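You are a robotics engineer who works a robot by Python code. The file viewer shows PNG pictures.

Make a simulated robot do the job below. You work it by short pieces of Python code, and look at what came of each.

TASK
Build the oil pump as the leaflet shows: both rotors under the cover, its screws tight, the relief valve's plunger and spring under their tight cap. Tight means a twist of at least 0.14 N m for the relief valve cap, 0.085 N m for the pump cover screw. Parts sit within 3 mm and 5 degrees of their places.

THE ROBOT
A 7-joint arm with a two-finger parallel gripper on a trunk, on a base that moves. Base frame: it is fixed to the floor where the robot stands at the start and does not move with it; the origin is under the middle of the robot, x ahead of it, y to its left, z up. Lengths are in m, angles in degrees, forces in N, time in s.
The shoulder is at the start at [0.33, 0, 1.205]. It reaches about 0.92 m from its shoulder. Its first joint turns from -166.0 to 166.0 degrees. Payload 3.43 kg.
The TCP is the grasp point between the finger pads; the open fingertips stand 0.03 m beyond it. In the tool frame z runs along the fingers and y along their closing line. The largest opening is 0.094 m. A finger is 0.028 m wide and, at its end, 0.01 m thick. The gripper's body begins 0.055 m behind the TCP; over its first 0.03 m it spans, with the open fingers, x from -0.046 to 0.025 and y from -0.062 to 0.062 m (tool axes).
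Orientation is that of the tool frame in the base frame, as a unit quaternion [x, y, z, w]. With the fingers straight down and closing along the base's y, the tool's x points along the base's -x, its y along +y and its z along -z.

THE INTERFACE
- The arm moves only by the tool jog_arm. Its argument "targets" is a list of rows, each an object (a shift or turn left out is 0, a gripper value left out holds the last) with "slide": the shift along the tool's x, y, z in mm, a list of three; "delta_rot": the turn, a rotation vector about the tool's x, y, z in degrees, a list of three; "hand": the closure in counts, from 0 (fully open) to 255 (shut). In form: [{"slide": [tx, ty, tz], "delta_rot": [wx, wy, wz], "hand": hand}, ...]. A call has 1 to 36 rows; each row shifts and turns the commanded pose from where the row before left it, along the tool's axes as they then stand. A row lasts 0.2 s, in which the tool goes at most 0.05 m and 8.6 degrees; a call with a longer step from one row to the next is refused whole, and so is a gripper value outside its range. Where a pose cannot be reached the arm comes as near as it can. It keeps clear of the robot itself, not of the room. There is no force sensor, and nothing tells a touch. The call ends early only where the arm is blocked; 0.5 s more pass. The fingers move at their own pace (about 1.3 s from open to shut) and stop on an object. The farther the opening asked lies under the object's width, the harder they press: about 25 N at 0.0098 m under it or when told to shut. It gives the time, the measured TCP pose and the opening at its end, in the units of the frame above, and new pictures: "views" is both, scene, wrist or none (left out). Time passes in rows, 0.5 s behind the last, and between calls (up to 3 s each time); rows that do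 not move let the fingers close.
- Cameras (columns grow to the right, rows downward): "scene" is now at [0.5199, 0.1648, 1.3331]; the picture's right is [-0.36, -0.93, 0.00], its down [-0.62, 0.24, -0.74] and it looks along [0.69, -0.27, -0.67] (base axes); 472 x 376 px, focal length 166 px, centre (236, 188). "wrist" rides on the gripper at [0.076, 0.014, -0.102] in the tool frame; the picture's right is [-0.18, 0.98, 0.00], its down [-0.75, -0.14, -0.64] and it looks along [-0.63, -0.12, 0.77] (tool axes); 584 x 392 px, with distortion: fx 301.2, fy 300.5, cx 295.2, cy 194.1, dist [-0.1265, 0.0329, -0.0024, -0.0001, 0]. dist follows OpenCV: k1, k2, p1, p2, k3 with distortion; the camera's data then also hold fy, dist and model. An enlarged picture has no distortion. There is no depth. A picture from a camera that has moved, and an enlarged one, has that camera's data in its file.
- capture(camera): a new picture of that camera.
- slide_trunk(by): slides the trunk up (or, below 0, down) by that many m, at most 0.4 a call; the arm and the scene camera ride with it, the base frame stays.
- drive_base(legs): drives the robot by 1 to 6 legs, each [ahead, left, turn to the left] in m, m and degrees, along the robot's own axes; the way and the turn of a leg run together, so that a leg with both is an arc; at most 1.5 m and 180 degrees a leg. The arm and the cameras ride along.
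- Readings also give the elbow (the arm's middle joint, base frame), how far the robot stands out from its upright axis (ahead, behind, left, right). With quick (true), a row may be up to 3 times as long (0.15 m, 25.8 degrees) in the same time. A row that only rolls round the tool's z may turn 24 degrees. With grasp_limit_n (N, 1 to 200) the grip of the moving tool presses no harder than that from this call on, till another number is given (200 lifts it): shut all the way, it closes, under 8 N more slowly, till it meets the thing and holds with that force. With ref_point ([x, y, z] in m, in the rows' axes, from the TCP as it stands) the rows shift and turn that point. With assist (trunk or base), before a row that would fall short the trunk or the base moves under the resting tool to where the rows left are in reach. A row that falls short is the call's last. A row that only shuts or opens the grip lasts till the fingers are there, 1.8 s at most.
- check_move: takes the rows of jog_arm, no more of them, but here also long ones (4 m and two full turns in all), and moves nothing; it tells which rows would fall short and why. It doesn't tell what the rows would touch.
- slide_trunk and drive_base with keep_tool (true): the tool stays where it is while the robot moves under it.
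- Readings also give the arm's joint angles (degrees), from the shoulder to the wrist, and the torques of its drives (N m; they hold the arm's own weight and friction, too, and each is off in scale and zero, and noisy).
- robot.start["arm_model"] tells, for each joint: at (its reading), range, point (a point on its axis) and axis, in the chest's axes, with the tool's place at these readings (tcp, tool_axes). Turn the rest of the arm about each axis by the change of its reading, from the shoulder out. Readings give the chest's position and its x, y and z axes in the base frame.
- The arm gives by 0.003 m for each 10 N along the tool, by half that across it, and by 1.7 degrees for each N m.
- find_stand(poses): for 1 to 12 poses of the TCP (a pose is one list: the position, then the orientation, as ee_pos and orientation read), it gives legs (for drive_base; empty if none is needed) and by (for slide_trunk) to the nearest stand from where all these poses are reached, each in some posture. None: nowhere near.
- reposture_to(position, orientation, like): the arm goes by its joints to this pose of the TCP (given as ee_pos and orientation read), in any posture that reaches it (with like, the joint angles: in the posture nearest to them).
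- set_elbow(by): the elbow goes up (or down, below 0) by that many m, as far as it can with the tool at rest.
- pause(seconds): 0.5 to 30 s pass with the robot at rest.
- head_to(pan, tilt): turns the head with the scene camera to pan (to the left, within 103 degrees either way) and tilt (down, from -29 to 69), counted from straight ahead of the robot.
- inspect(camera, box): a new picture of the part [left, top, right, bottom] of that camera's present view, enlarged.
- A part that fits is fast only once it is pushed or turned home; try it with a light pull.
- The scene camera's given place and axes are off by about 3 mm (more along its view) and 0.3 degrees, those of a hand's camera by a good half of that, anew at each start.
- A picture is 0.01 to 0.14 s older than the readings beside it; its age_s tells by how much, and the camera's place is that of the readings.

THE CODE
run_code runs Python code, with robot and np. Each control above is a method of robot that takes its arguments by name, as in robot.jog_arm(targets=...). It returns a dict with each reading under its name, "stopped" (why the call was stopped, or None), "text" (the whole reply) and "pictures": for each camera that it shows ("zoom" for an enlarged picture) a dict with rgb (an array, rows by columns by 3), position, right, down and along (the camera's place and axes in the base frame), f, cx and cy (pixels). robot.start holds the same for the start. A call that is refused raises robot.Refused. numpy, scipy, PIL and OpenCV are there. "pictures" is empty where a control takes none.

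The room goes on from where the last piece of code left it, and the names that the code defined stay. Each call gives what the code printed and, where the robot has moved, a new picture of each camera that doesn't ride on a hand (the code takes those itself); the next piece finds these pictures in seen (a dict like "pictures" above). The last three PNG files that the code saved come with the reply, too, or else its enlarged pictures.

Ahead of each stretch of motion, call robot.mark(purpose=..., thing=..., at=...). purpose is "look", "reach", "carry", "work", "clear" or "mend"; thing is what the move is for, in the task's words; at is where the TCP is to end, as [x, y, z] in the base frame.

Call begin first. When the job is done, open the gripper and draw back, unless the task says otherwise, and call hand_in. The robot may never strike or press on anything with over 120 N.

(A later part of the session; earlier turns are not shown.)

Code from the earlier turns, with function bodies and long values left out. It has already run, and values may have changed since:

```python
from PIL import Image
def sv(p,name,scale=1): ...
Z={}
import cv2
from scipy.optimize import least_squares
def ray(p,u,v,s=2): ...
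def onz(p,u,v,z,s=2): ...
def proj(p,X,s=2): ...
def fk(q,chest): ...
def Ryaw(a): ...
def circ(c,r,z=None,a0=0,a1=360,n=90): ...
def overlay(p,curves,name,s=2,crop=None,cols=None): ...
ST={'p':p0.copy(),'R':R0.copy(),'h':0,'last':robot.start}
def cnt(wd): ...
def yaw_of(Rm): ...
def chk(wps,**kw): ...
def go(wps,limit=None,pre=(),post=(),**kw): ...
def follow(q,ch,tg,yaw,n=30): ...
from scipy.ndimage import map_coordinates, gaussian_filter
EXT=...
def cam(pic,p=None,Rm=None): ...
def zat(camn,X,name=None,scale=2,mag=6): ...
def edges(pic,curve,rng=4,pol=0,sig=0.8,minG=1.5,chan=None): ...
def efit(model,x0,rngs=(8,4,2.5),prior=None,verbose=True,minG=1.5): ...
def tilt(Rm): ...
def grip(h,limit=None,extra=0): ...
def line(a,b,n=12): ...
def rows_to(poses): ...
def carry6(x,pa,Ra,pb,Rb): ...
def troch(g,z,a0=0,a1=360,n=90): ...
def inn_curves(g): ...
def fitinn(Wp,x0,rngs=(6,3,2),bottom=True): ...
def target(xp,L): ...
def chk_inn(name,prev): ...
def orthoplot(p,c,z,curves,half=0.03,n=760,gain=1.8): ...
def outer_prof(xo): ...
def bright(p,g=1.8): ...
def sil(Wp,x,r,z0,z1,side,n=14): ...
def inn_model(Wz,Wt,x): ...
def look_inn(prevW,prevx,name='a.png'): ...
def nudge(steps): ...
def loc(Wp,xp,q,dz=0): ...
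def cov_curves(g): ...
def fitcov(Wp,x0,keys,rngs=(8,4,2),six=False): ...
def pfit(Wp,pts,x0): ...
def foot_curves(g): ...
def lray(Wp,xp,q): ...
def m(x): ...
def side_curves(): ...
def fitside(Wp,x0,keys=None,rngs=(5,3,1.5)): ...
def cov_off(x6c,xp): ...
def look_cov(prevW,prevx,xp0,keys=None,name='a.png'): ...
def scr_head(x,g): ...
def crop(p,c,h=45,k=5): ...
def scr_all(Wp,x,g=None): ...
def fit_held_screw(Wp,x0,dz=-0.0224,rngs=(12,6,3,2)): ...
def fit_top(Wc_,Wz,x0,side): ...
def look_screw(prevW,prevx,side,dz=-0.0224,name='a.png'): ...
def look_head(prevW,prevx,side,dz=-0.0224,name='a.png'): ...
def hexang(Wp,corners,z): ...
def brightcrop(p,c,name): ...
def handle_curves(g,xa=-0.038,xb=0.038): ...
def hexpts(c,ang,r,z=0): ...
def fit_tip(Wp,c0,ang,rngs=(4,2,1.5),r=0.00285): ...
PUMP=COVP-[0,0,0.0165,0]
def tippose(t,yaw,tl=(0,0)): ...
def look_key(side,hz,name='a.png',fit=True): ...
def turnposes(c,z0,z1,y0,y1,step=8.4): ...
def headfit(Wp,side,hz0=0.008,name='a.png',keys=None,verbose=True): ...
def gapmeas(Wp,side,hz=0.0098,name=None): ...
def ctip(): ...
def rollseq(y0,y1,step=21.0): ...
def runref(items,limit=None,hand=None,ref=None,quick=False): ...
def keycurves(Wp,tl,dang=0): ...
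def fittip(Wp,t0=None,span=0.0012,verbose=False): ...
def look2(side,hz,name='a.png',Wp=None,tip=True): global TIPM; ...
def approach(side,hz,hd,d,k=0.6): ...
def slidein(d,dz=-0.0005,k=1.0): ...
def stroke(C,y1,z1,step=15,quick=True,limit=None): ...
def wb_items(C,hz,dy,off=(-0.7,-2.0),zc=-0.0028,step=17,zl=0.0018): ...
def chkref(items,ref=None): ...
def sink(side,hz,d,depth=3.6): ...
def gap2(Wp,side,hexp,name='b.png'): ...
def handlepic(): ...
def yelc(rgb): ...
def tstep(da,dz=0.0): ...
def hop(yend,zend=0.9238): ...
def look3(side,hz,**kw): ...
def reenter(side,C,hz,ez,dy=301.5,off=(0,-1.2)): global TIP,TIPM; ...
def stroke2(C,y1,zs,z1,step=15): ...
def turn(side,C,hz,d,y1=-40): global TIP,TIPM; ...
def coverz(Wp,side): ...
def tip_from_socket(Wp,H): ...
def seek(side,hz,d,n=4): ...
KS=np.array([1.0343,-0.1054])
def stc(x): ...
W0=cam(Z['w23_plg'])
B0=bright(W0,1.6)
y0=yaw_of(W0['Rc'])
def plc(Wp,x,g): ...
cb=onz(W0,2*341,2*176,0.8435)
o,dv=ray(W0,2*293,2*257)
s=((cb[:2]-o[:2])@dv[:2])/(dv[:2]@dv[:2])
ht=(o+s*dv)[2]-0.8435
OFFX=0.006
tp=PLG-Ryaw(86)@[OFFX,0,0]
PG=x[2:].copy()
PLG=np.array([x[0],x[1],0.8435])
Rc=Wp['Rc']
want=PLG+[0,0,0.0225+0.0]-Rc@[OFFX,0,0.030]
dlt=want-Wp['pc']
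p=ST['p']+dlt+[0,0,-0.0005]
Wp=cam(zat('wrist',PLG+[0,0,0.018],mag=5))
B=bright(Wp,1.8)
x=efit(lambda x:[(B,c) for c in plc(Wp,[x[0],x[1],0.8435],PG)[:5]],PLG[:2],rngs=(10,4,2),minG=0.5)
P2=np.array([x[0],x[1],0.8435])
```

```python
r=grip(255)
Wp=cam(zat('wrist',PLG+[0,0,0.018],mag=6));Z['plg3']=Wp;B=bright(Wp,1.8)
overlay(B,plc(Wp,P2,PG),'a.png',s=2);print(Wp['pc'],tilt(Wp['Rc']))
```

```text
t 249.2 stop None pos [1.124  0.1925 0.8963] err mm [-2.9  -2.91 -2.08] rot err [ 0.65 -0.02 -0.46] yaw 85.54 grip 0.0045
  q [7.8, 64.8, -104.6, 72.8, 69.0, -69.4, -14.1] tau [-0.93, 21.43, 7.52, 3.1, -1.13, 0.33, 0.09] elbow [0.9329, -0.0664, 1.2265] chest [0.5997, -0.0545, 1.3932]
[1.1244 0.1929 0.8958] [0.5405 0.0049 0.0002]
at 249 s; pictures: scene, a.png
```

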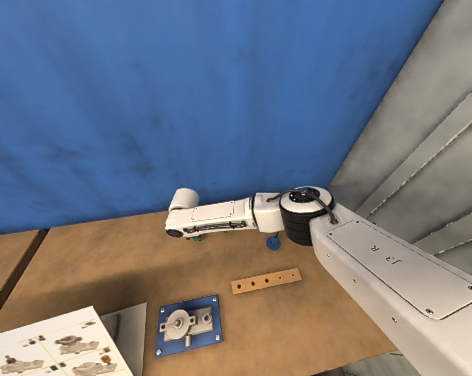

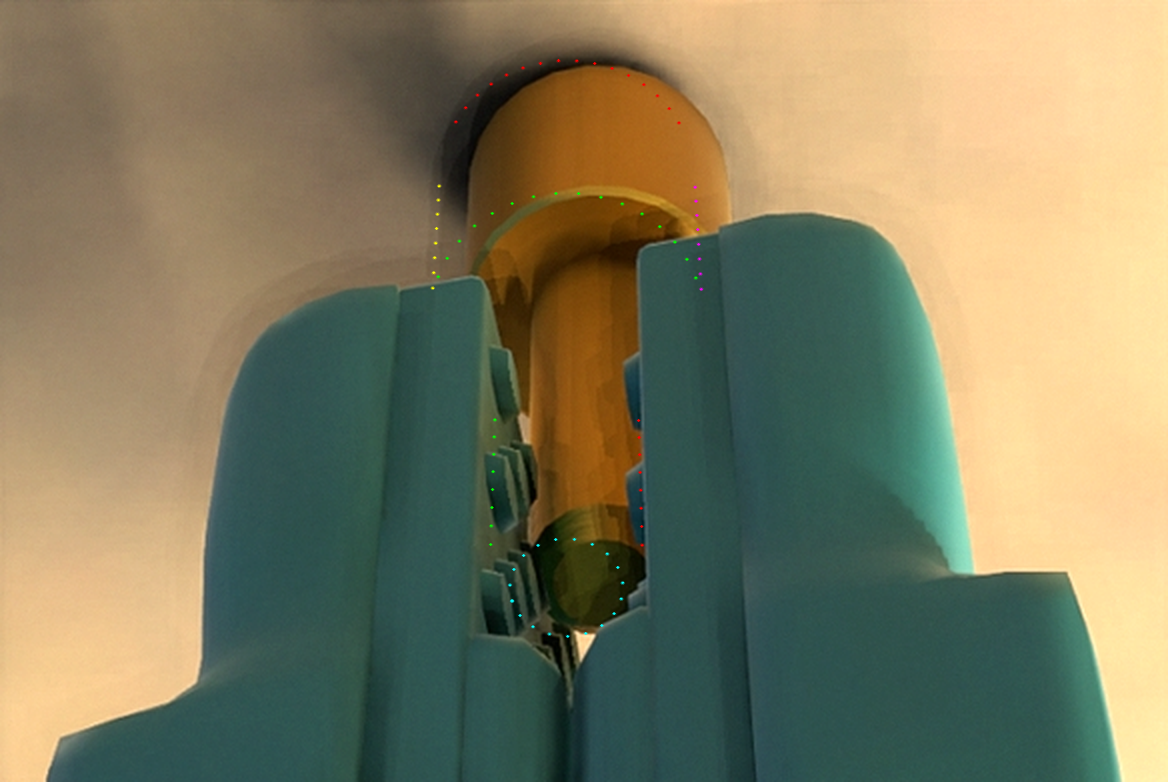

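```python
def plc_tool(Wp,x,g=None):
    """x: base centre (x,y,z) in tool frame, lean (ax,ay) of the axis"""
    g=PG if g is None else g
    ax=np.array([x[3],x[4],-1.0]);ax/=np.linalg.norm(ax);c=np.array(x[:3])
    e1=np.cross([0,1,0],ax);e1/=np.linalg.norm(e1);e1*=np.sign(e1[0]);e2=np.cross(ax,e1);e2*=np.sign(e2[1])
    def ring(h,r,a0,a1,n): a=np.radians(np.linspace(a0,a1,n));return c+ax*h+r*(np.cos(a)[:,None]*e1+np.sin(a)[:,None]*e2)
    def side(r,a,h0,h1,n=8): a=np.radians(a);o=r*(np.cos(a)*e1+np.sin(a)*e2);return line(c+o+ax*h0,c+o+ax*h1,n)
    L=[ring(0.0006,g[0],-50,70,18),ring(g[1]-0.0008,g[0],-50,50,14),ring(g[3]-0.0009,0.003,-30,40,10),side(g[0],-75,0.003,0.010),side(g[0],97,0.002,0.007,5),side(0.003,-77,0.022,0.033)]
    return [Wp['pc']+l@Wp['Rc'].T for l in L]
c=Wp['Rc'].T@(P2-Wp['pc'])
x=efit(lambda x:[(B,cu) for cu in plc_tool(Wp,[x[0],x[1],c[2],x[2],x[3]])],[c[0],c[1]+0.0012,0,0],rngs=(6,3,2),minG=0.5)
PT_=np.array([x[0],x[1],c[2],x[2],x[3]]);print(PT_[:3]*1000,np.degrees(PT_[3:]))
overlay(B,plc_tool(Wp,PT_),'b.png',s=2,crop=(350,0,850,700))
VC=target(PUMP,[0,-0.078,0]);VC[2]=0.8975;print(VC)
tp=VC+[0,0,0.007]-Ryaw(86)@PT_[:3];p=ST['p'].copy()
robot.mark(purpose='carry',thing='relief valve plunger into the valve bore',at=[float(tp[0]),float(tp[1]),0.93])
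r=go([(p[0],p[1],p[2]+0.02,86.4),(p[0]-0.03,p[1],0.955,86.4),(0.95,tp[1],0.975,86.4),(tp[0]+0.012,tp[1]+0.001,tp[2]+0.012,86.4),(tp[0]+0.001,tp[1]+0.001,tp[2]+0.001,86.4)],v=0.16)
Wp=cam(zat('wrist',VC+[0,0,0.008],mag=6));Z['val1']=Wp;B=bright(Wp,1.2)
overlay(B,plc_tool(Wp,PT_)+[circ(VC,0.009,n=30),circ(VC,0.007,n=30),circ(VC-[0,0,0.008],0.014,n=40)],'a.png',s=2);print(Wp['pc'],tilt(Wp['Rc']))
```

```text
res [(17, 0.4), (14, 0.38), (10, 0.34), (7, 0.94), (5, 0.57), (6, 0.43)]
[ 4.9356 -0.1775 52.2851] [0.0535 0.2537]
[0.8545 0.1893 0.8975]
t 252.2 stop None pos [0.8551 0.1964 0.9551] err mm [-0.55  1.21 -2.69] rot err [ 0.49  0.15 -0.37] yaw 86.03 grip 0.0045
  q [21.0, 62.5, -120.0, 128.1, 50.1, -85.9, 29.4] tau [-0.33, 13.43, 7.03, 4.58, -1.21, 0.35, 0.05] elbow [0.9104, -0.1416, 1.2053] chest [0.5997, -0.0546, 1.3933]
[0.8543 0.1961 0.9552] [0.4777 0.0785 0.0005]
at 252 s; pictures: scene, b.png, a.png
```

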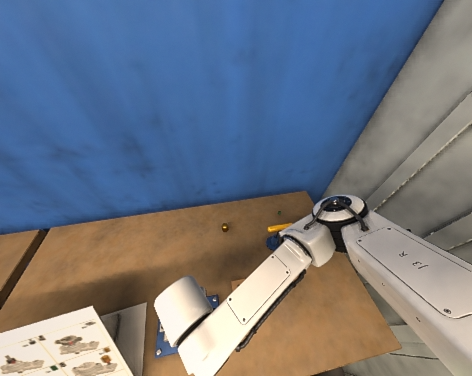

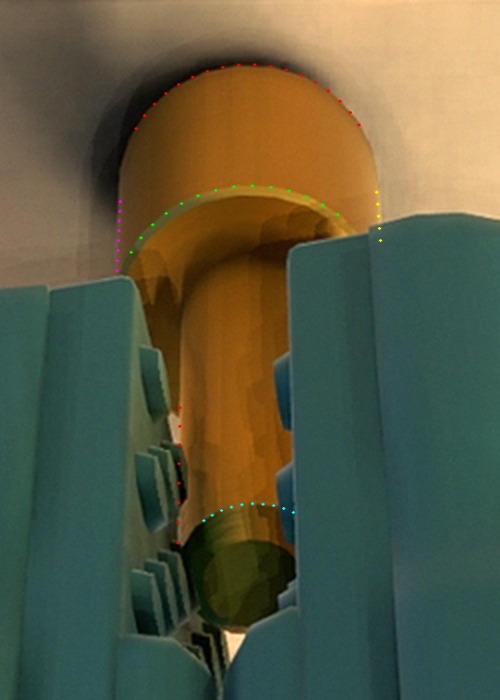

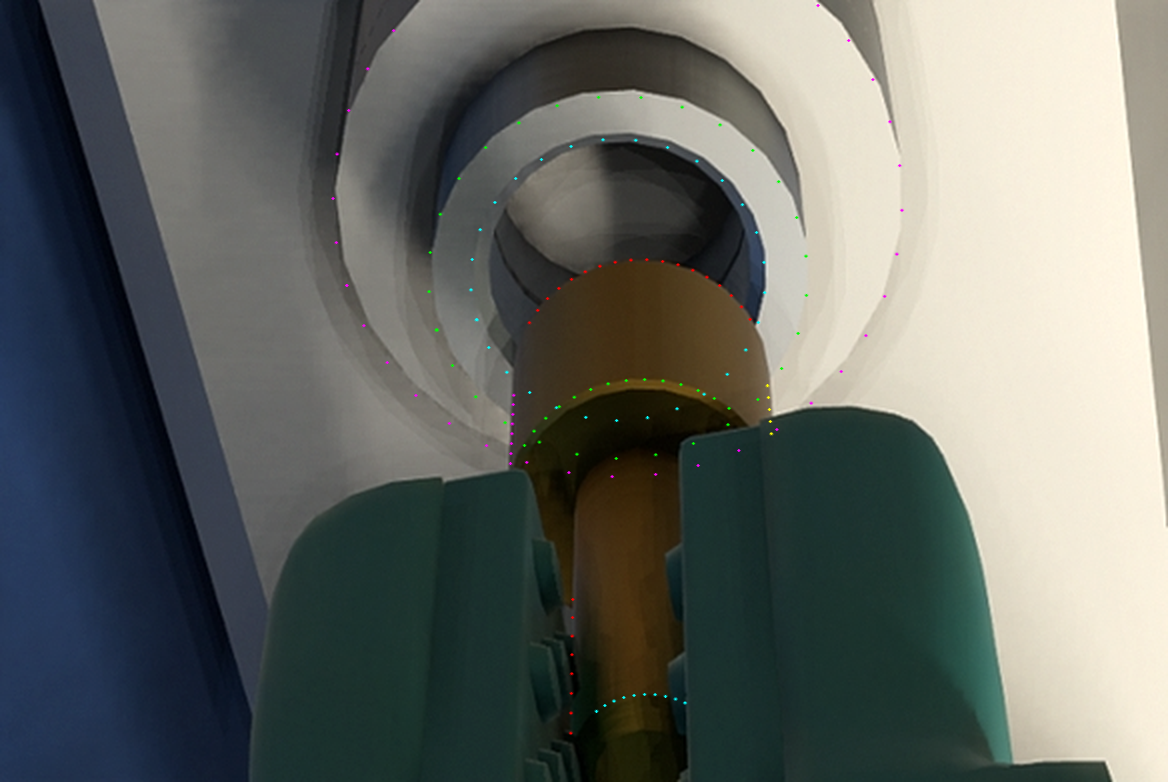

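```python
def valc(x,y,rm=0.0067):
    c=np.array([x[0],x[1],x[2]]);return [circ(c,0.009,a0=y+95,a1=y+265,n=30),circ(c,rm,a0=y+95,a1=y+270,n=30),circ(c-[0,0,0.008],0.009,a0=y+125,a1=y+235,n=20),circ(c-[0,0,0.008],0.014,a0=y+80,a1=y+130,n=10),circ(c-[0,0,0.008],0.014,a0=y+230,a1=y+280,n=10)]
y=yaw_of(Wp['Rc'])
x=efit(lambda x:[(Wp,c) for c in valc(x,y,x[3])],[VC[0]-0.0003,VC[1]-0.0003,VC[2],0.0066],rngs=(6,3,2),minG=0.5);print(x.round(5));RM=x[3]
def fitval(Wp,c0=None,which=(0,1,2,3,4),z=0.8975,verbose=True):
    y=yaw_of(Wp['Rc']);c0=VC if c0 is None else c0;best=None
    for dx in (-0.0008,0,0.0008):
        for dy in (-0.0008,0,0.0008):
            cur=lambda x:[valc([x[0],x[1],z],y,RM)[k] for k in which]
            x=efit(lambda x:[(Wp,c) for c in cur(x)],c0[:2]+[dx,dy],rngs=(6,2),minG=0.5,verbose=False);sc=0
            for c in cur(x):
                e,n,ok=edges(Wp,c,2,minG=0.5);sc+=np.sum(np.where(ok,np.minimum(np.abs(((proj(Wp,c,1)-e)*n).sum(1)),1.0),1.0))
            if best is None or sc<best[0]: best=(sc,x)
    return np.r_[best[1],z],best[0]
V,sc=fitval(Wp);pb=Wp['pc']+Wp['Rc']@PT_[:3];print(V,sc,'valve-plunger',(V-pb)*1000)
overlay(Wp,valc(V,y,RM),'a.png',s=2,crop=(300,0,950,500))
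```

```text
res [(30, 0.23), (28, 0.12), (17, 0.19), (9, 0.21), (10, 0.24)]
[0.8545 0.1897 0.8958 0.007 ]
[0.8543 0.189  0.8975] 47.799999999994526 valve-plunger [ 0.3094 -2.5292 -5.3852]
at 252 s; pictures: a.png
```

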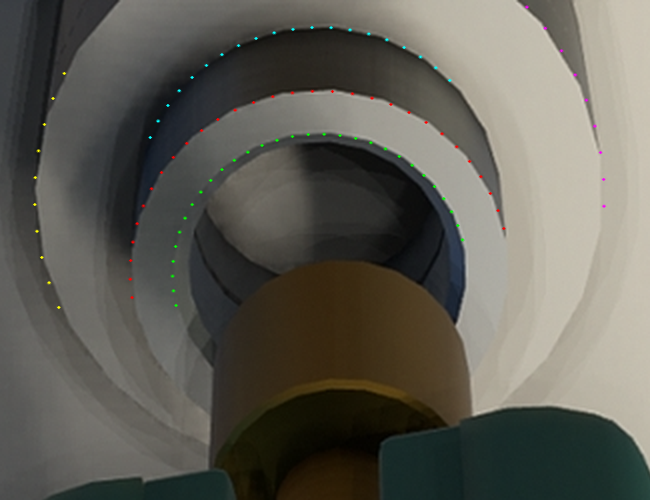

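```python
r=nudge([[0.2,-1.4,-1.5],[0.3,-2.2,-3.8],[0.3,-2.2,-6.0]])
Wp=cam(zat('wrist',VC+[0,0,0.004],mag=6));Z['val2']=Wp
V,sc=fitval(Wp,V);pb=Wp['pc']+Wp['Rc']@PT_[:3];print(V,sc,'valve-plunger',(V-pb)*1000)
overlay(Wp,valc(V,y,RM)+plc_tool(Wp,PT_),'a.png',s=2,crop=(300,0,950,700))
```

```text
t 253.1 stop None pos [0.8542 0.1925 0.9508] err mm [-1.75 -0.49 -0.99] rot err [ 0.49  0.15 -0.37] yaw 86.03 grip 0.0045
  q [21.4, 62.1, -120.8, 127.7, 49.4, -85.4, 29.1] tau [-1.16, 13.05, 6.79, 4.83, -1.33, 0.31, 0.06] elbow [0.9063, -0.1429, 1.2031] chest [0.5997, -0.0545, 1.3933]
[0.8537 0.1887 0.8975] 41.39999999999407 valve-plunger [ 0.6386  0.0644 -0.6674]
at 253 s; pictures: scene, a.png
```

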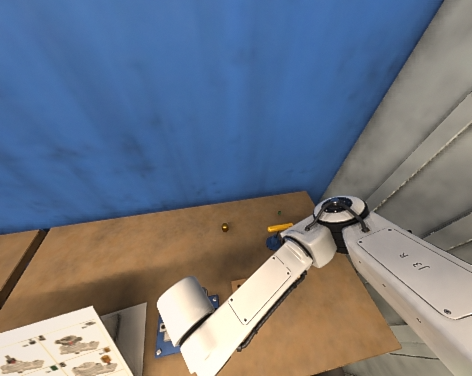

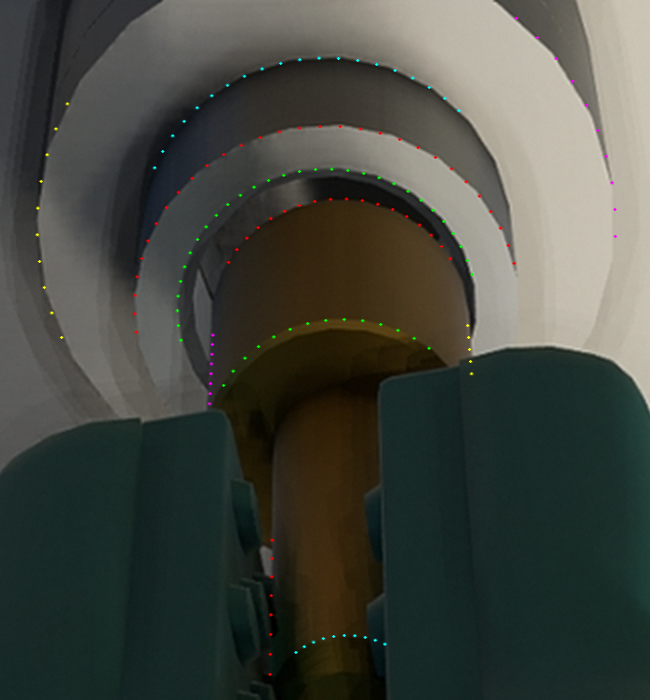

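```python
r=nudge([[0.6,0.2,-1.2],[0.7,0.3,-3.5],[0.7,0.3,-6.0]])
Wp=cam(zat('wrist',VC+[0,0,0.004],mag=6));Z['val3']=Wp
V,sc=fitval(Wp,V);pb=Wp['pc']+Wp['Rc']@PT_[:3];print(V,sc,'valve-plunger',(V-pb)*1000)
overlay(Wp,valc(V,y,RM)+plc_tool(Wp,PT_),'a.png',s=2,crop=(300,0,950,700))
```

```text
t 253.9 stop None pos [0.8556 0.1941 0.9437] err mm [-1.05  0.81 -2.09] rot err [ 0.33  0.15 -0.29] yaw 86.11 grip 0.0045
  q [21.3, 61.7, -121.2, 126.6, 49.0, -84.9, 28.7] tau [-1.24, 13.26, 7.74, 4.84, -1.48, 0.42, 0.09] elbow [0.9073, -0.1432, 1.2032] chest [0.5997, -0.0546, 1.3933]
[0.8539 0.1891 0.8975] 42.29999999999413 valve-plunger [-0.2724 -0.4391  6.0932]
at 254 s; pictures: scene, a.png
```

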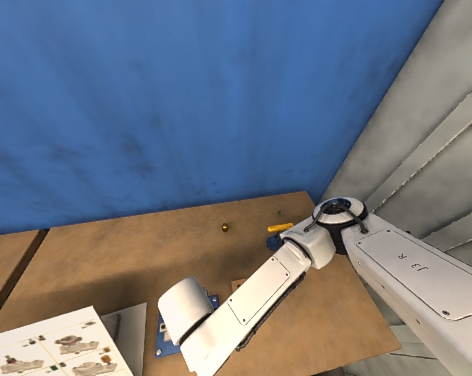

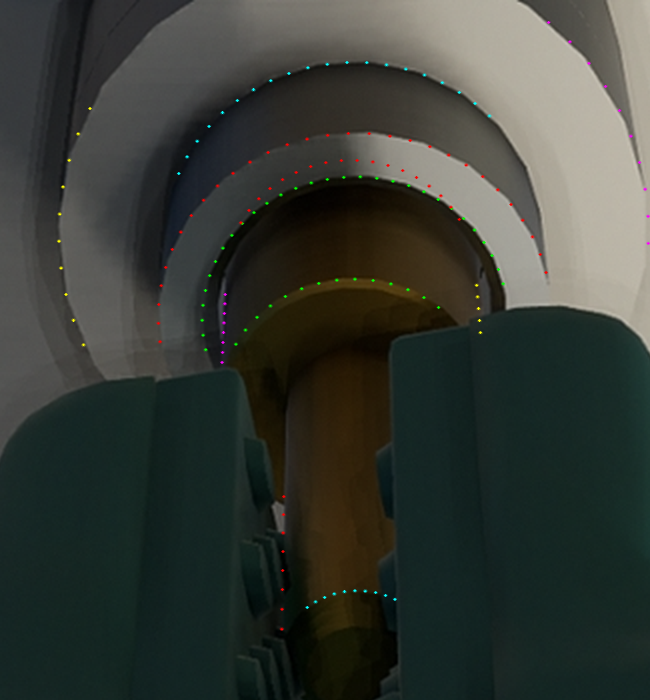

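```python
W1=Z['val1'];V1,_=fitval(W1)
def cylz(Wp,u,v,c,r):
    o,d=ray(Wp,u,v);a=d[:2]@d[:2];b=2*(o[:2]-c[:2])@d[:2];cc_=(o[:2]-c[:2])@(o[:2]-c[:2])-r*r
    s=(-b+np.sqrt(b*b-4*a*cc_))/(2*a);return (o+s*d)[2]
for uv in [(540,256),(575,272),(690,265),(720,240),(530,292),(725,283)]: print(uv,round((0.8975-cylz(W1,*uv,V1,0.0062))*1000,1))
overlay(bright(W1,1.6),[circ([V1[0],V1[1],0.8975-d_],0.0062,n=40) for d_ in (0.008,0.016,0.018,0.020)],'a.png',s=3,crop=(650,150,1250,650))
```

```text
(540, 256) 13.5
(575, 272) 14.0
(690, 265) 13.2
(720, 240) 12.7
(530, 292) 8.2
(725, 283) 7.1
at 254 s; pictures: a.png
```

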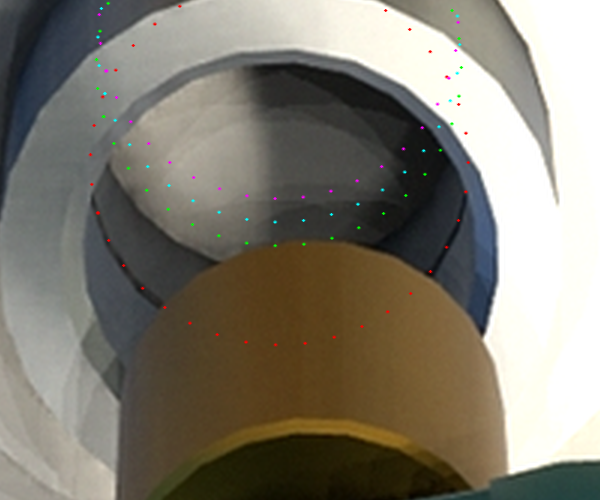

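```python
r=nudge([[-0.1,-0.2,-3.0],[-0.1,-0.3,-6.0],[-0.1,-0.3,-8.3]])
Wp=cam(zat('wrist',VC+[0,0,0.004],mag=6));Z['val4']=Wp
V,sc=fitval(Wp,V,which=(0,2,3,4));pb=Wp['pc']+Wp['Rc']@PT_[:3];print(V,sc,'valve-plunger',(V-pb)*1000)
overlay(bright(Wp,1.6),valc(V,y,RM)+plc_tool(Wp,PT_)[1:],'a.png',s=2,crop=(300,0,950,700))
```

```text
t 254.8 stop None pos [0.8558 0.1939 0.9356] err mm [-0.75  0.91 -1.89] rot err [ 0.41  0.23 -0.37] yaw 86.03 grip 0.0051
  q [21.4, 61.2, -122.0, 125.7, 48.1, -84.0, 28.3] tau [-1.07, 13.51, 7.4, 4.72, -1.27, 0.2, 0.01] elbow [0.9059, -0.1433, 1.1961] chest [0.5997, -0.0545, 1.3933]
[0.8546 0.189  0.8975] 36.09999999999728 valve-plunger [-0.3593 -0.4341 14.0245]
at 255 s; pictures: scene, a.png
```

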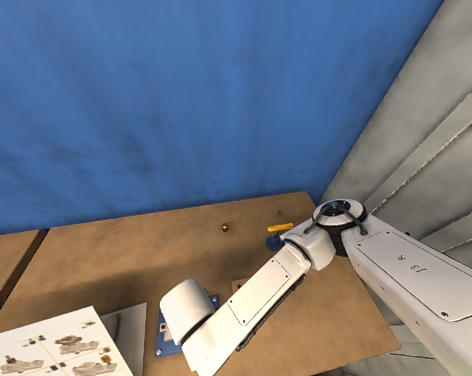

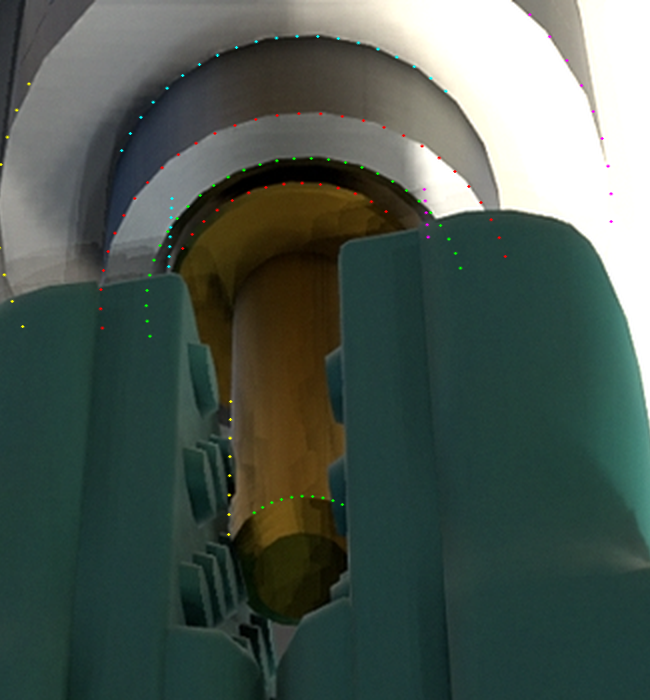

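```python
robot.mark(purpose='clear',thing='relief valve plunger',at=[float(a) for a in ST['pm']+[0,0,0.05]])
r=grip(cnt(0.032))
Wp=cam(zat('wrist',VC+[0,0,0.008],mag=6));Z['val5']=Wp
V,sc=fitval(Wp,V,which=(0,2,3,4));B=bright(Wp,1.6)
cur=lambda x:[plc(Wp,[x[0],x[1],x[2]],PG)[k] for k in (2,5,6)]+[circ([x[0],x[1],x[2]+PG[1]],0.003,a0=y+110,a1=y+250,n=14)]
overlay(B,valc(V,y,RM)+cur([V[0],V[1],0.8835]),'a.png',s=2,crop=(300,0,950,782))
W0=cam(Z['w45_spring']);sv(bright(W0,1.6),'b.png',3);print(W0['position'],yaw_of(W0['Rc']))
```

```text
t 255.8 stop None pos [0.8559 0.1939 0.9354] err mm [-0.65  0.91 -2.09] rot err [ 0.41  0.23 -0.37] yaw 86.03 grip 0.0318
  q [21.4, 61.2, -122.0, 125.7, 48.1, -84.0, 28.3] tau [-1.16, 13.41, 6.74, 5.57, -1.36, 0.23, 0.01] elbow [0.9059, -0.1433, 1.1961] chest [0.5997, -0.0545, 1.3933]
[ 1.0142 -0.1795  1.1422] 85.065124793951
at 256 s; pictures: scene, a.png, b.png
```

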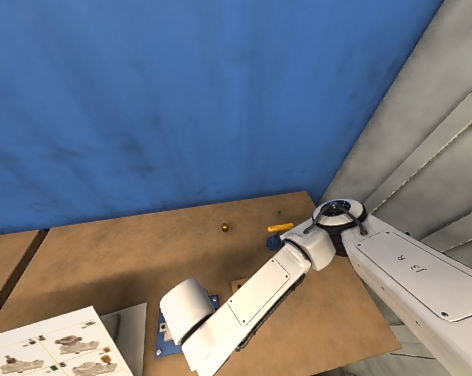

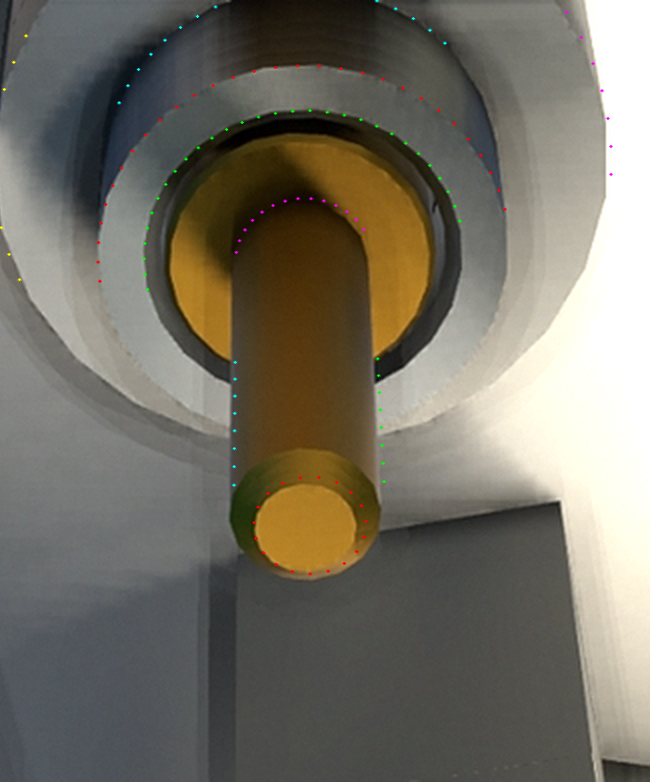

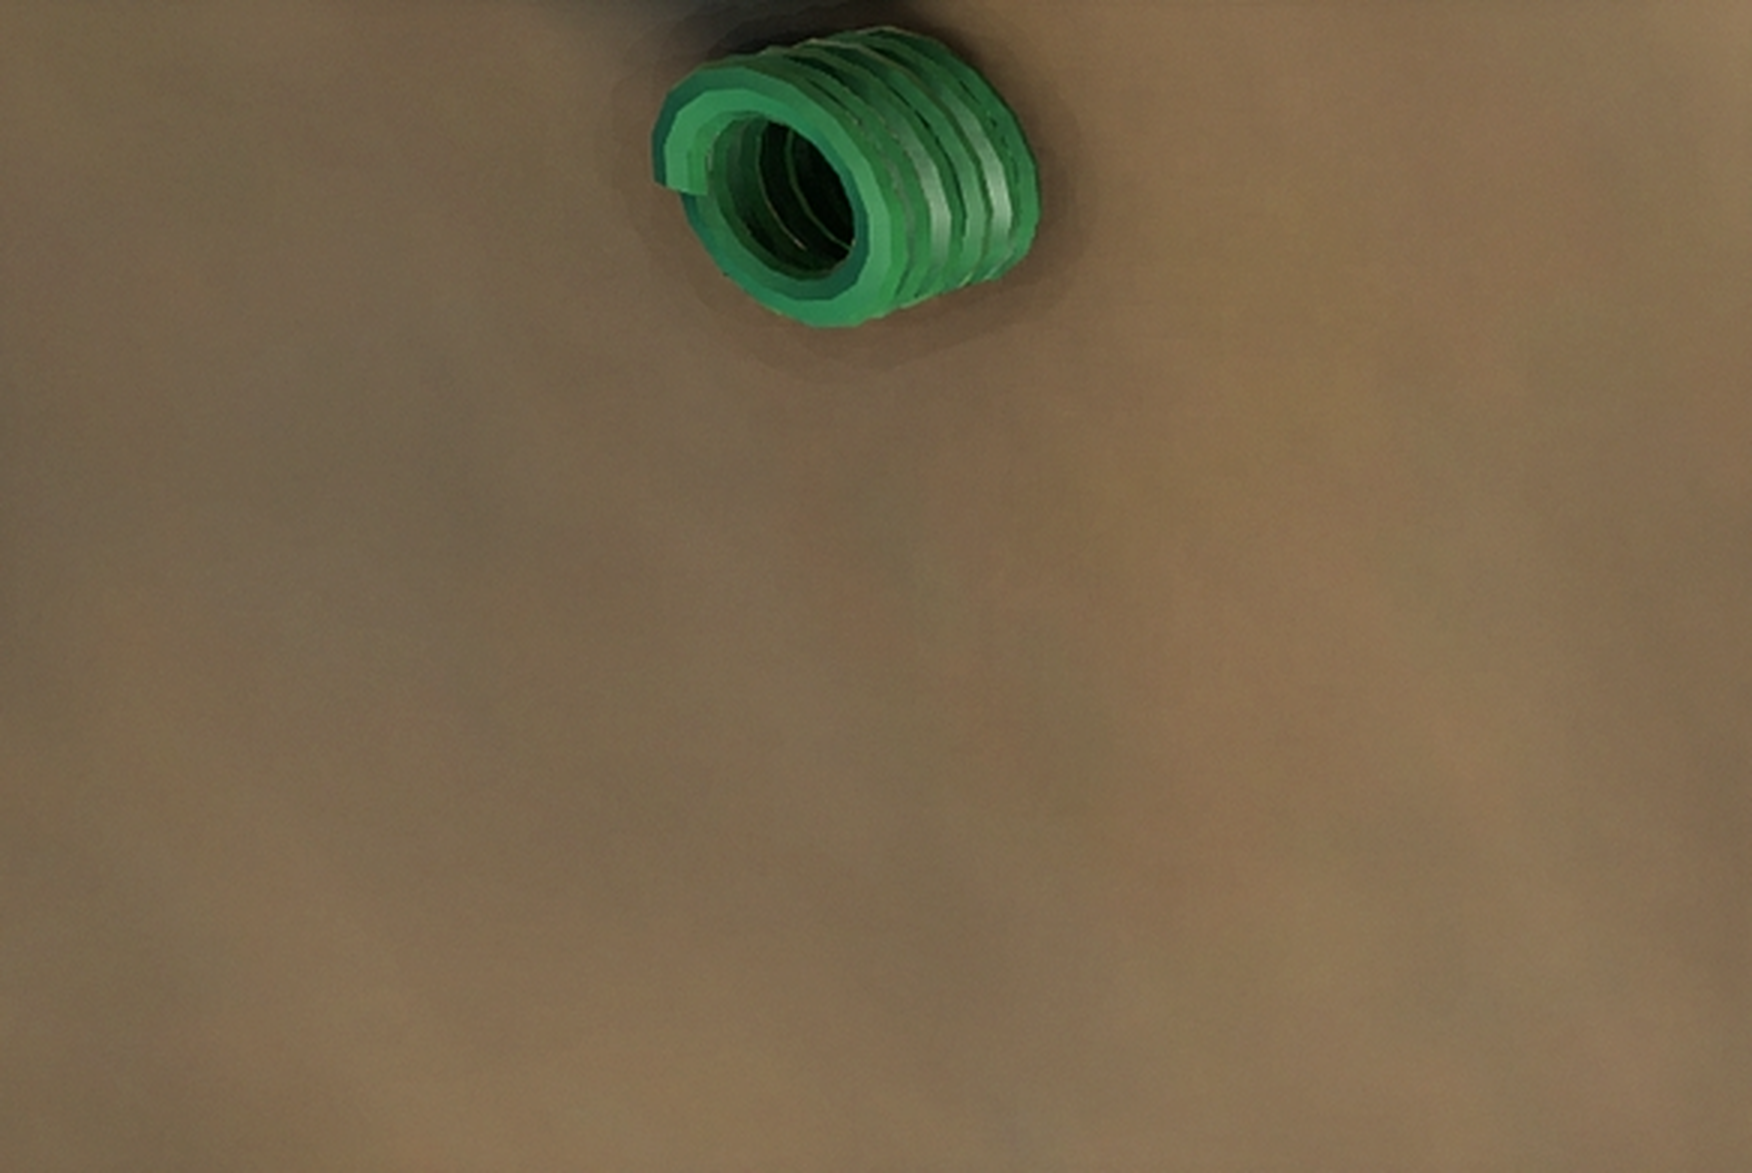

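```python
k=2/3
pts=[(652,150),(680,80),(745,58),(830,98),(890,175),(903,240),(880,312),(825,326),(745,290),(700,235)]
def fitc(Wp,pts,z):
    X=np.array([onz(Wp,u*k,v*k,z) for u,v in pts]);s=least_squares(lambda c:np.hypot(X[:,0]-c[0],X[:,1]-c[1])-c[2],[*X[:,:2].mean(0),0.006]);return s.x
cb=fitc(W0,[(835,32),(885,27),(950,48),(1005,100),(1033,160),(1040,205),(1028,252)],0.8445);print('bottom',cb)
for z in (0.858,0.861,0.864): print(z,fitc(W0,pts,z))
SPR=np.array([cb[0],cb[1],0.8435])
tp=SPR-Ryaw(86)@[0.005,0,0];p=ST['p'].copy()
wps=[(p[0],p[1],p[2]+0.028,86.4),(p[0]+0.03,p[1]-0.015,1.00,86.4),(0.99,0.08,1.075,86),(1.13,-0.08,1.07,86),(tp[0],tp[1]+0.012,0.99,86),(tp[0],tp[1],0.915,86)]
chk(wps,v=0.22)
r=ST['last'];q=np.array(r['joint angles']);ch=np.array(r['chest position'])
for w in wps+[(tp[0],tp[1],0.88,86)]:
    q=follow(q,ch,w[:3],w[3]);P=fk(q,ch)[2];print(np.round(w,3),q.round(0),'elbow',P[3].round(3))
z1=zat('scene',[1.1,-0.15,0.92],'a.png',scale=2,mag=4)
```

```text
bottom [ 1.1622 -0.1896  0.0063]
0.858 [ 1.1635 -0.1898  0.006 ]
0.861 [ 1.162  -0.1897  0.006 ]
0.864 [ 1.1604 -0.1896  0.0059]
19 every row is in reach
[ 0.857  0.193  0.965 86.4  ] [  22.   63. -119.  129.   52.  -87.   29.] elbow [ 0.913 -0.143  1.211]
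[ 0.887  0.178  1.    86.4  ] [  24.   68. -114.  131.   57.  -88.   26.] elbow [ 0.921 -0.162  1.237]
[ 0.99   0.08   1.075 86.   ] [  39.   79. -104.  129.   72.  -87.    7.] elbow [ 0.905 -0.252  1.311]
[ 1.13 -0.08  1.07 86.  ] [  48.   82. -102.  104.   79.  -81.  -28.] elbow [ 0.873 -0.301  1.334]
[ 1.163 -0.173  0.99  86.   ] [  49.   76. -106.   87.   77.  -74.  -45.] elbow [ 0.861 -0.303  1.296]
[ 1.163 -0.185  0.915 86.   ] [  47.   70. -109.   76.   74.  -67.  -50.] elbow [ 0.862 -0.282  1.256]
[ 1.163 -0.185  0.88  86.   ] [  44.   67. -110.   71.   73.  -64.  -52.] elbow [ 0.865 -0.265  1.237]
at 256 s; pictures: scene, a.png
```

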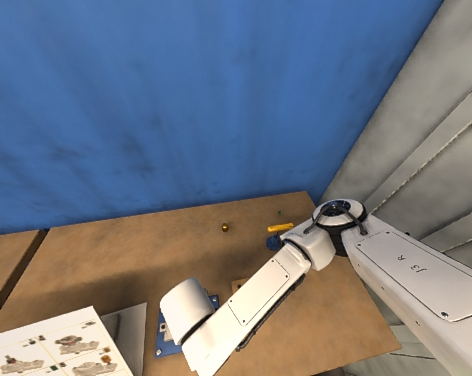

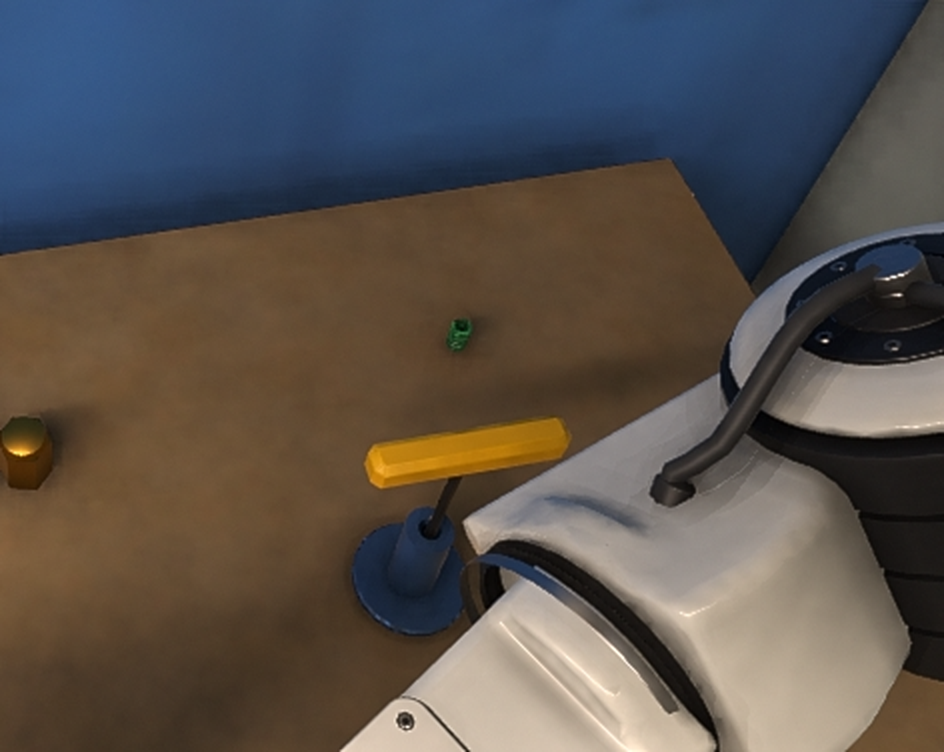

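```python
robot.mark(purpose='reach',thing='relief valve spring',at=[float(tp[0]),float(tp[1]),0.881])
wps[-1]=(tp[0]+0.002,tp[1]+0.002,0.915,86.3)
r=go(wps,v=0.22)
Wp=cam(zat('wrist',SPR+[0,0,0.01],mag=6));Z['spr1']=Wp;B=bright(Wp,1.6)
overlay(B,[circ(SPR,0.006,n=24),circ(SPR+[0,0,0.018],0.006,n=24),circ(SPR+[0,0,0.018],0.0035,n=16)],'a.png',s=2);print(Wp['pc'],tilt(Wp['Rc']))
```

```text
t 260.0 stop None pos [ 1.1603 -0.1838  0.9106] err mm [-4.26 -1.23 -4.4 ] rot err [ 0.16 -0.17 -0.67] yaw 85.63 grip 0.0318
  q [46.6, 69.6, -109.4, 76.6, 73.4, -67.4, -49.4] tau [-0.75, 21.65, 6.95, 1.89, -1.28, 0.29, 0.19] elbow [0.8594, -0.2809, 1.2534] chest [0.5997, -0.0546, 1.3931]
[ 1.1603 -0.1837  0.9104] [0.1802 0.0248 0.0001]
at 260 s; pictures: scene, a.png
```

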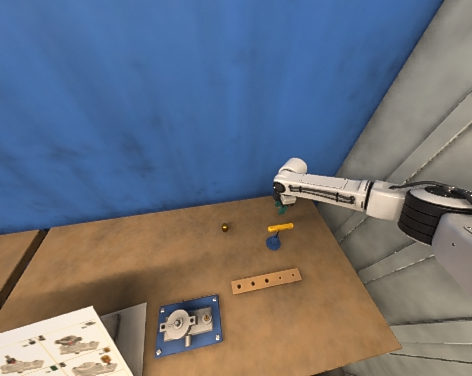

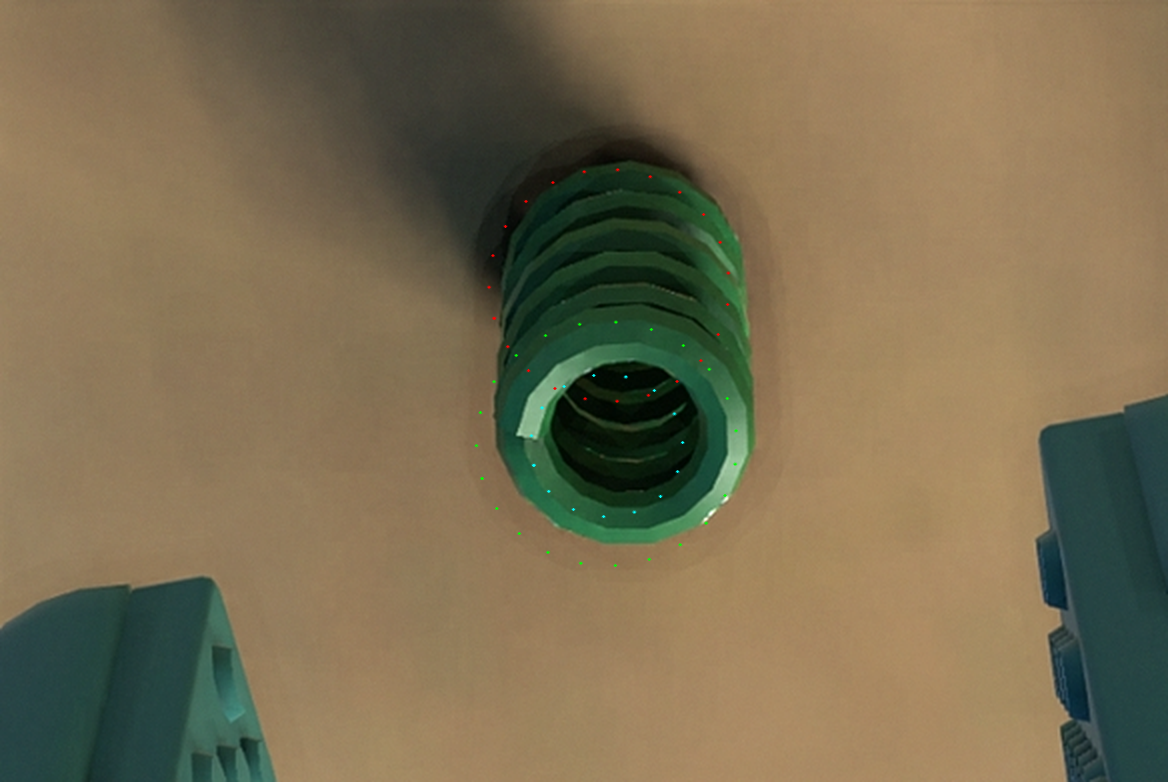

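```python
def sprc(Wp,c,h=0.018):
    v=np.array(c)-Wp['position'];a=np.degrees(np.arctan2(v[1],v[0]));X=[c[0],c[1],c[2],0,0,0]
    return [circ(np.array(c)+[0,0,0.0012],0.0059,a0=a+125,a1=a+235,n=16),sil(Wp,X,0.0059,0.004,0.016,1,12),sil(Wp,X,0.0059,0.004,0.016,-1,12),circ(np.array(c)+[0,0,h-0.0012],0.0059,a0=a-60,a1=a+60,n=16)]
x=efit(lambda x:[(B,c) for c in sprc(Wp,[x[0],x[1],0.8435],x[2])],[SPR[0]-0.0008,SPR[1]-0.0005,0.018],rngs=(6,3,2),minG=0.5);print(x.round(5));SH=x[2]
SPR=np.array([x[0],x[1],0.8435]);overlay(B,sprc(Wp,SPR,SH),'b.png',s=2,crop=(400,100,850,600))
Rc=Wp['Rc'];want=SPR+[0,0,0.007]-Rc@[0.005,0,0.030];dlt=want-Wp['pc'];print(want,dlt*1000)
p=ST['p']+dlt+[0.0004,0.0003,-0.0008];y=ST['yaw']
r=go([(p[0],p[1],ST['p'][2]-0.012,y),(p[0],p[1],p[2],y)],v=0.06,hand=cnt(0.024),hspan=(0,1))
Wp=cam(zat('wrist',SPR+[0,0,0.01],mag=5));Z['spr2']=Wp;B=bright(Wp,1.8)
x=efit(lambda x:[(B,c) for c in sprc(Wp,[x[0],x[1],0.8435],SH)],SPR[:2],rngs=(12,5,2),minG=0.5);P2=np.array([x[0],x[1],0.8435])
overlay(B,sprc(Wp,P2,SH),'a.png',s=2);print(Wp['pc'],tilt(Wp['Rc']),'spring base in tool',Wp['Rc'].T@(P2-Wp['pc'])*1000)
```

```text
res [(15, 0.32), (10, 1.29), (10, 0.82), (9, 0.62)]
[ 1.1612 -0.1903  0.0175]
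[ 1.1616 -0.1854  0.8805] [  1.3482  -1.6112 -29.9112]
t 261.1 stop None pos [ 1.1626 -0.1832  0.8813] err mm [-3.71  0.68 -2.99] rot err [ 0.16 -0.17 -0.67] yaw 85.63 grip 0.0238
  q [44.6, 66.7, -109.6, 71.3, 72.5, -65.1, -51.7] tau [-1.7, 20.62, 6.94, 1.53, -1.2, 0.34, 0.19] elbow [0.8611, -0.2655, 1.2374] chest [0.5997, -0.0546, 1.3931]
  res [(16, 0.43), (9, 0.7), (11, 0.93), (6, 1.53)]
[ 1.1617 -0.1838  0.8815] [ 0.2166 -0.0558 -0.0001] spring base in tool [ 5.6137 -0.5053 37.9485]
at 261 s; pictures: scene, b.png, a.png
```

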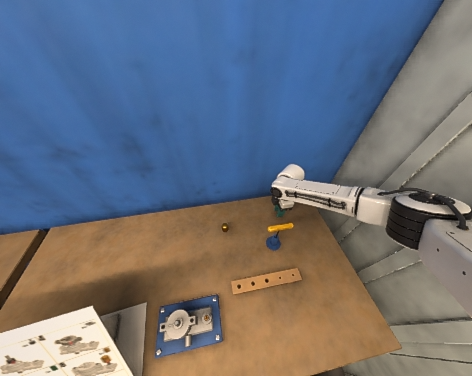

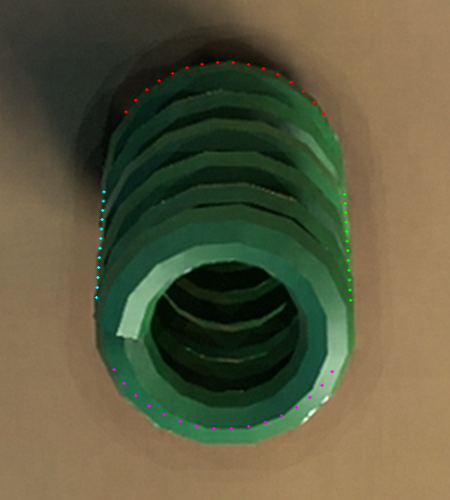

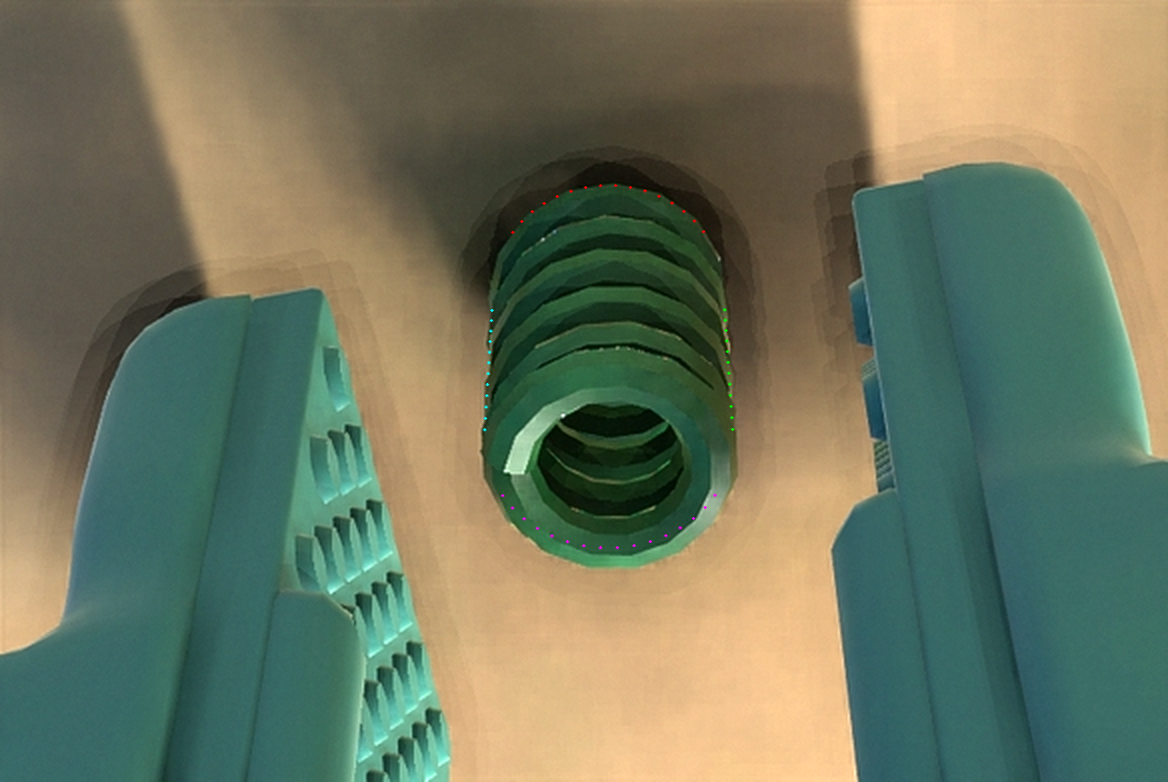

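```python
SH=0.0195
r=grip(255,limit=14)
Wp=cam(zat('wrist',SPR+[0,0,0.01],mag=6));Z['spr3']=Wp;B=bright(Wp,1.8)
overlay(B,sprc(Wp,P2,SH),'a.png',s=2);print(Wp['pc'],tilt(Wp['Rc']))
```

```text
t 262.9 stop None pos [ 1.1623 -0.1838  0.8791] err mm [-4.01  0.08 -5.19] rot err [ 0.16 -0.01 -0.67] yaw 85.63 grip 0.0115
  q [44.4, 66.6, -109.6, 70.9, 72.6, -65.1, -51.8] tau [-1.5, 20.98, 7.31, 1.52, -1.13, 0.3, -0.01] elbow [0.8626, -0.265, 1.2333] chest [0.5997, -0.0546, 1.3931]
[ 1.1619 -0.1839  0.8797] [0.1566 0.0943 0.0001]
at 263 s; pictures: scene, a.png
```

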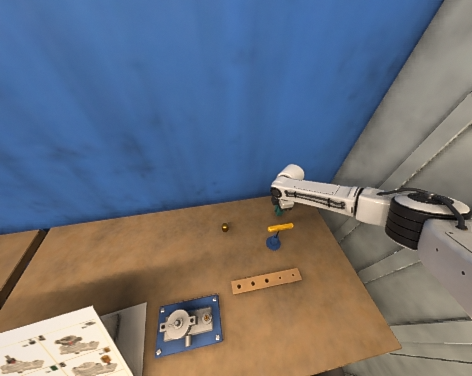

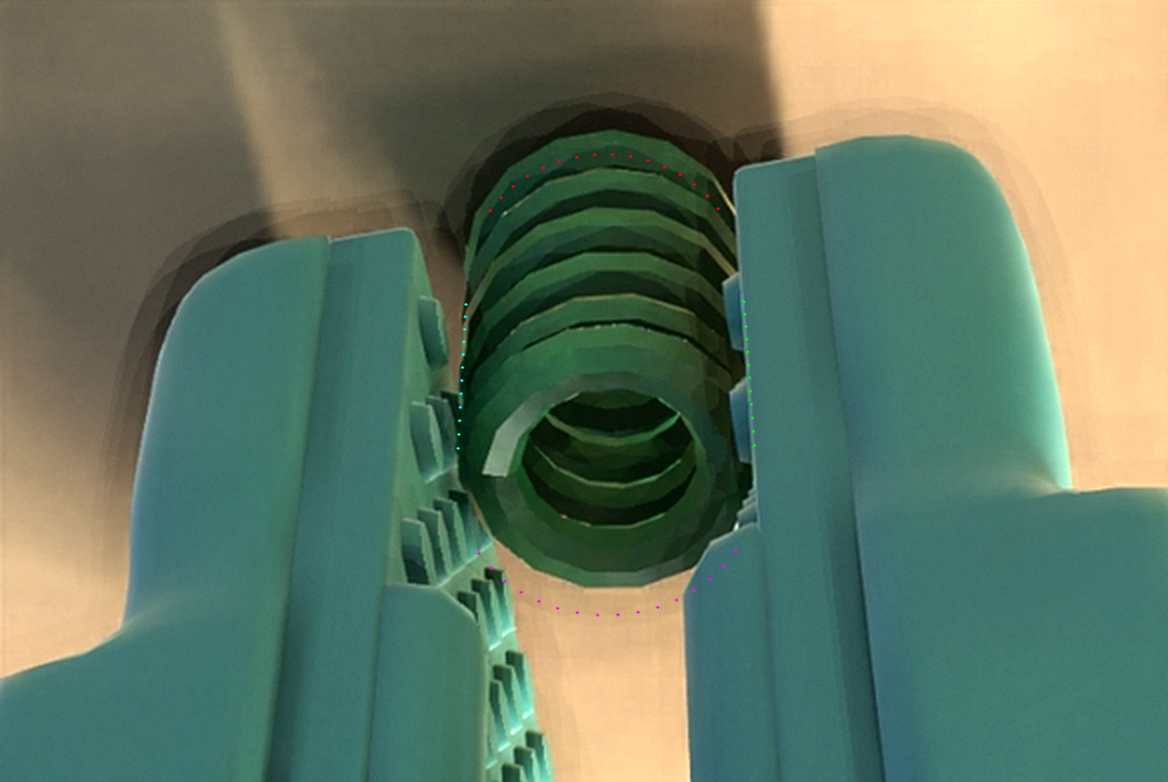

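```python
def toolcam(Wp):
    q=dict(Wp);q['position']=EXT['t'].copy();q['right'],q['down'],q['along']=EXT['R'].T;return q
A_=toolcam(bright(Z['spr2'],1.8));B_=toolcam(bright(Z['spr3'],1.8))
# features on the spring: matched by ECC after warping through a plane at the spring's mid height
def warp_to(pic,plane_z,cx,cy,n=300,s=0.00005):
    g=np.mgrid[0:n*2,0:n].astype(float);X=np.stack([cx-(g[0]-n)*s,cy+(g[1]-n/2)*s,np.full(g[0].shape,plane_z)],-1).reshape(-1,3)
    uv=proj(pic,X,1)-0.5;im=pic['rgb'].astype(float)[...,1]
    return map_coordinates(im,[uv[:,1],uv[:,0]],order=3,mode='nearest').reshape(n*2,n).astype('f4')
a=warp_to(A_,0.027,0.007,0);b=warp_to(B_,0.027,0.007,0)
mask=np.zeros(a.shape,'u1');mask[130:500,80:220]=1
M=np.eye(2,3,dtype='f4');cc_,M=cv2.findTransformECC(a,b,M,cv2.MOTION_AFFINE,(3,200,1e-6),mask,5);print(cc_,M)
Image.fromarray(np.hstack([a,b]).clip(0,255).astype('u1')).save('a.png')
print(M@[150,300,1])
```

```text
0.8260669110208777 [[ 1.0172 -0.0038  3.6822]
 [ 0.0077  1.0071 -2.7874]]
[155.1083 300.5033]
at 263 s; pictures: a.png
```

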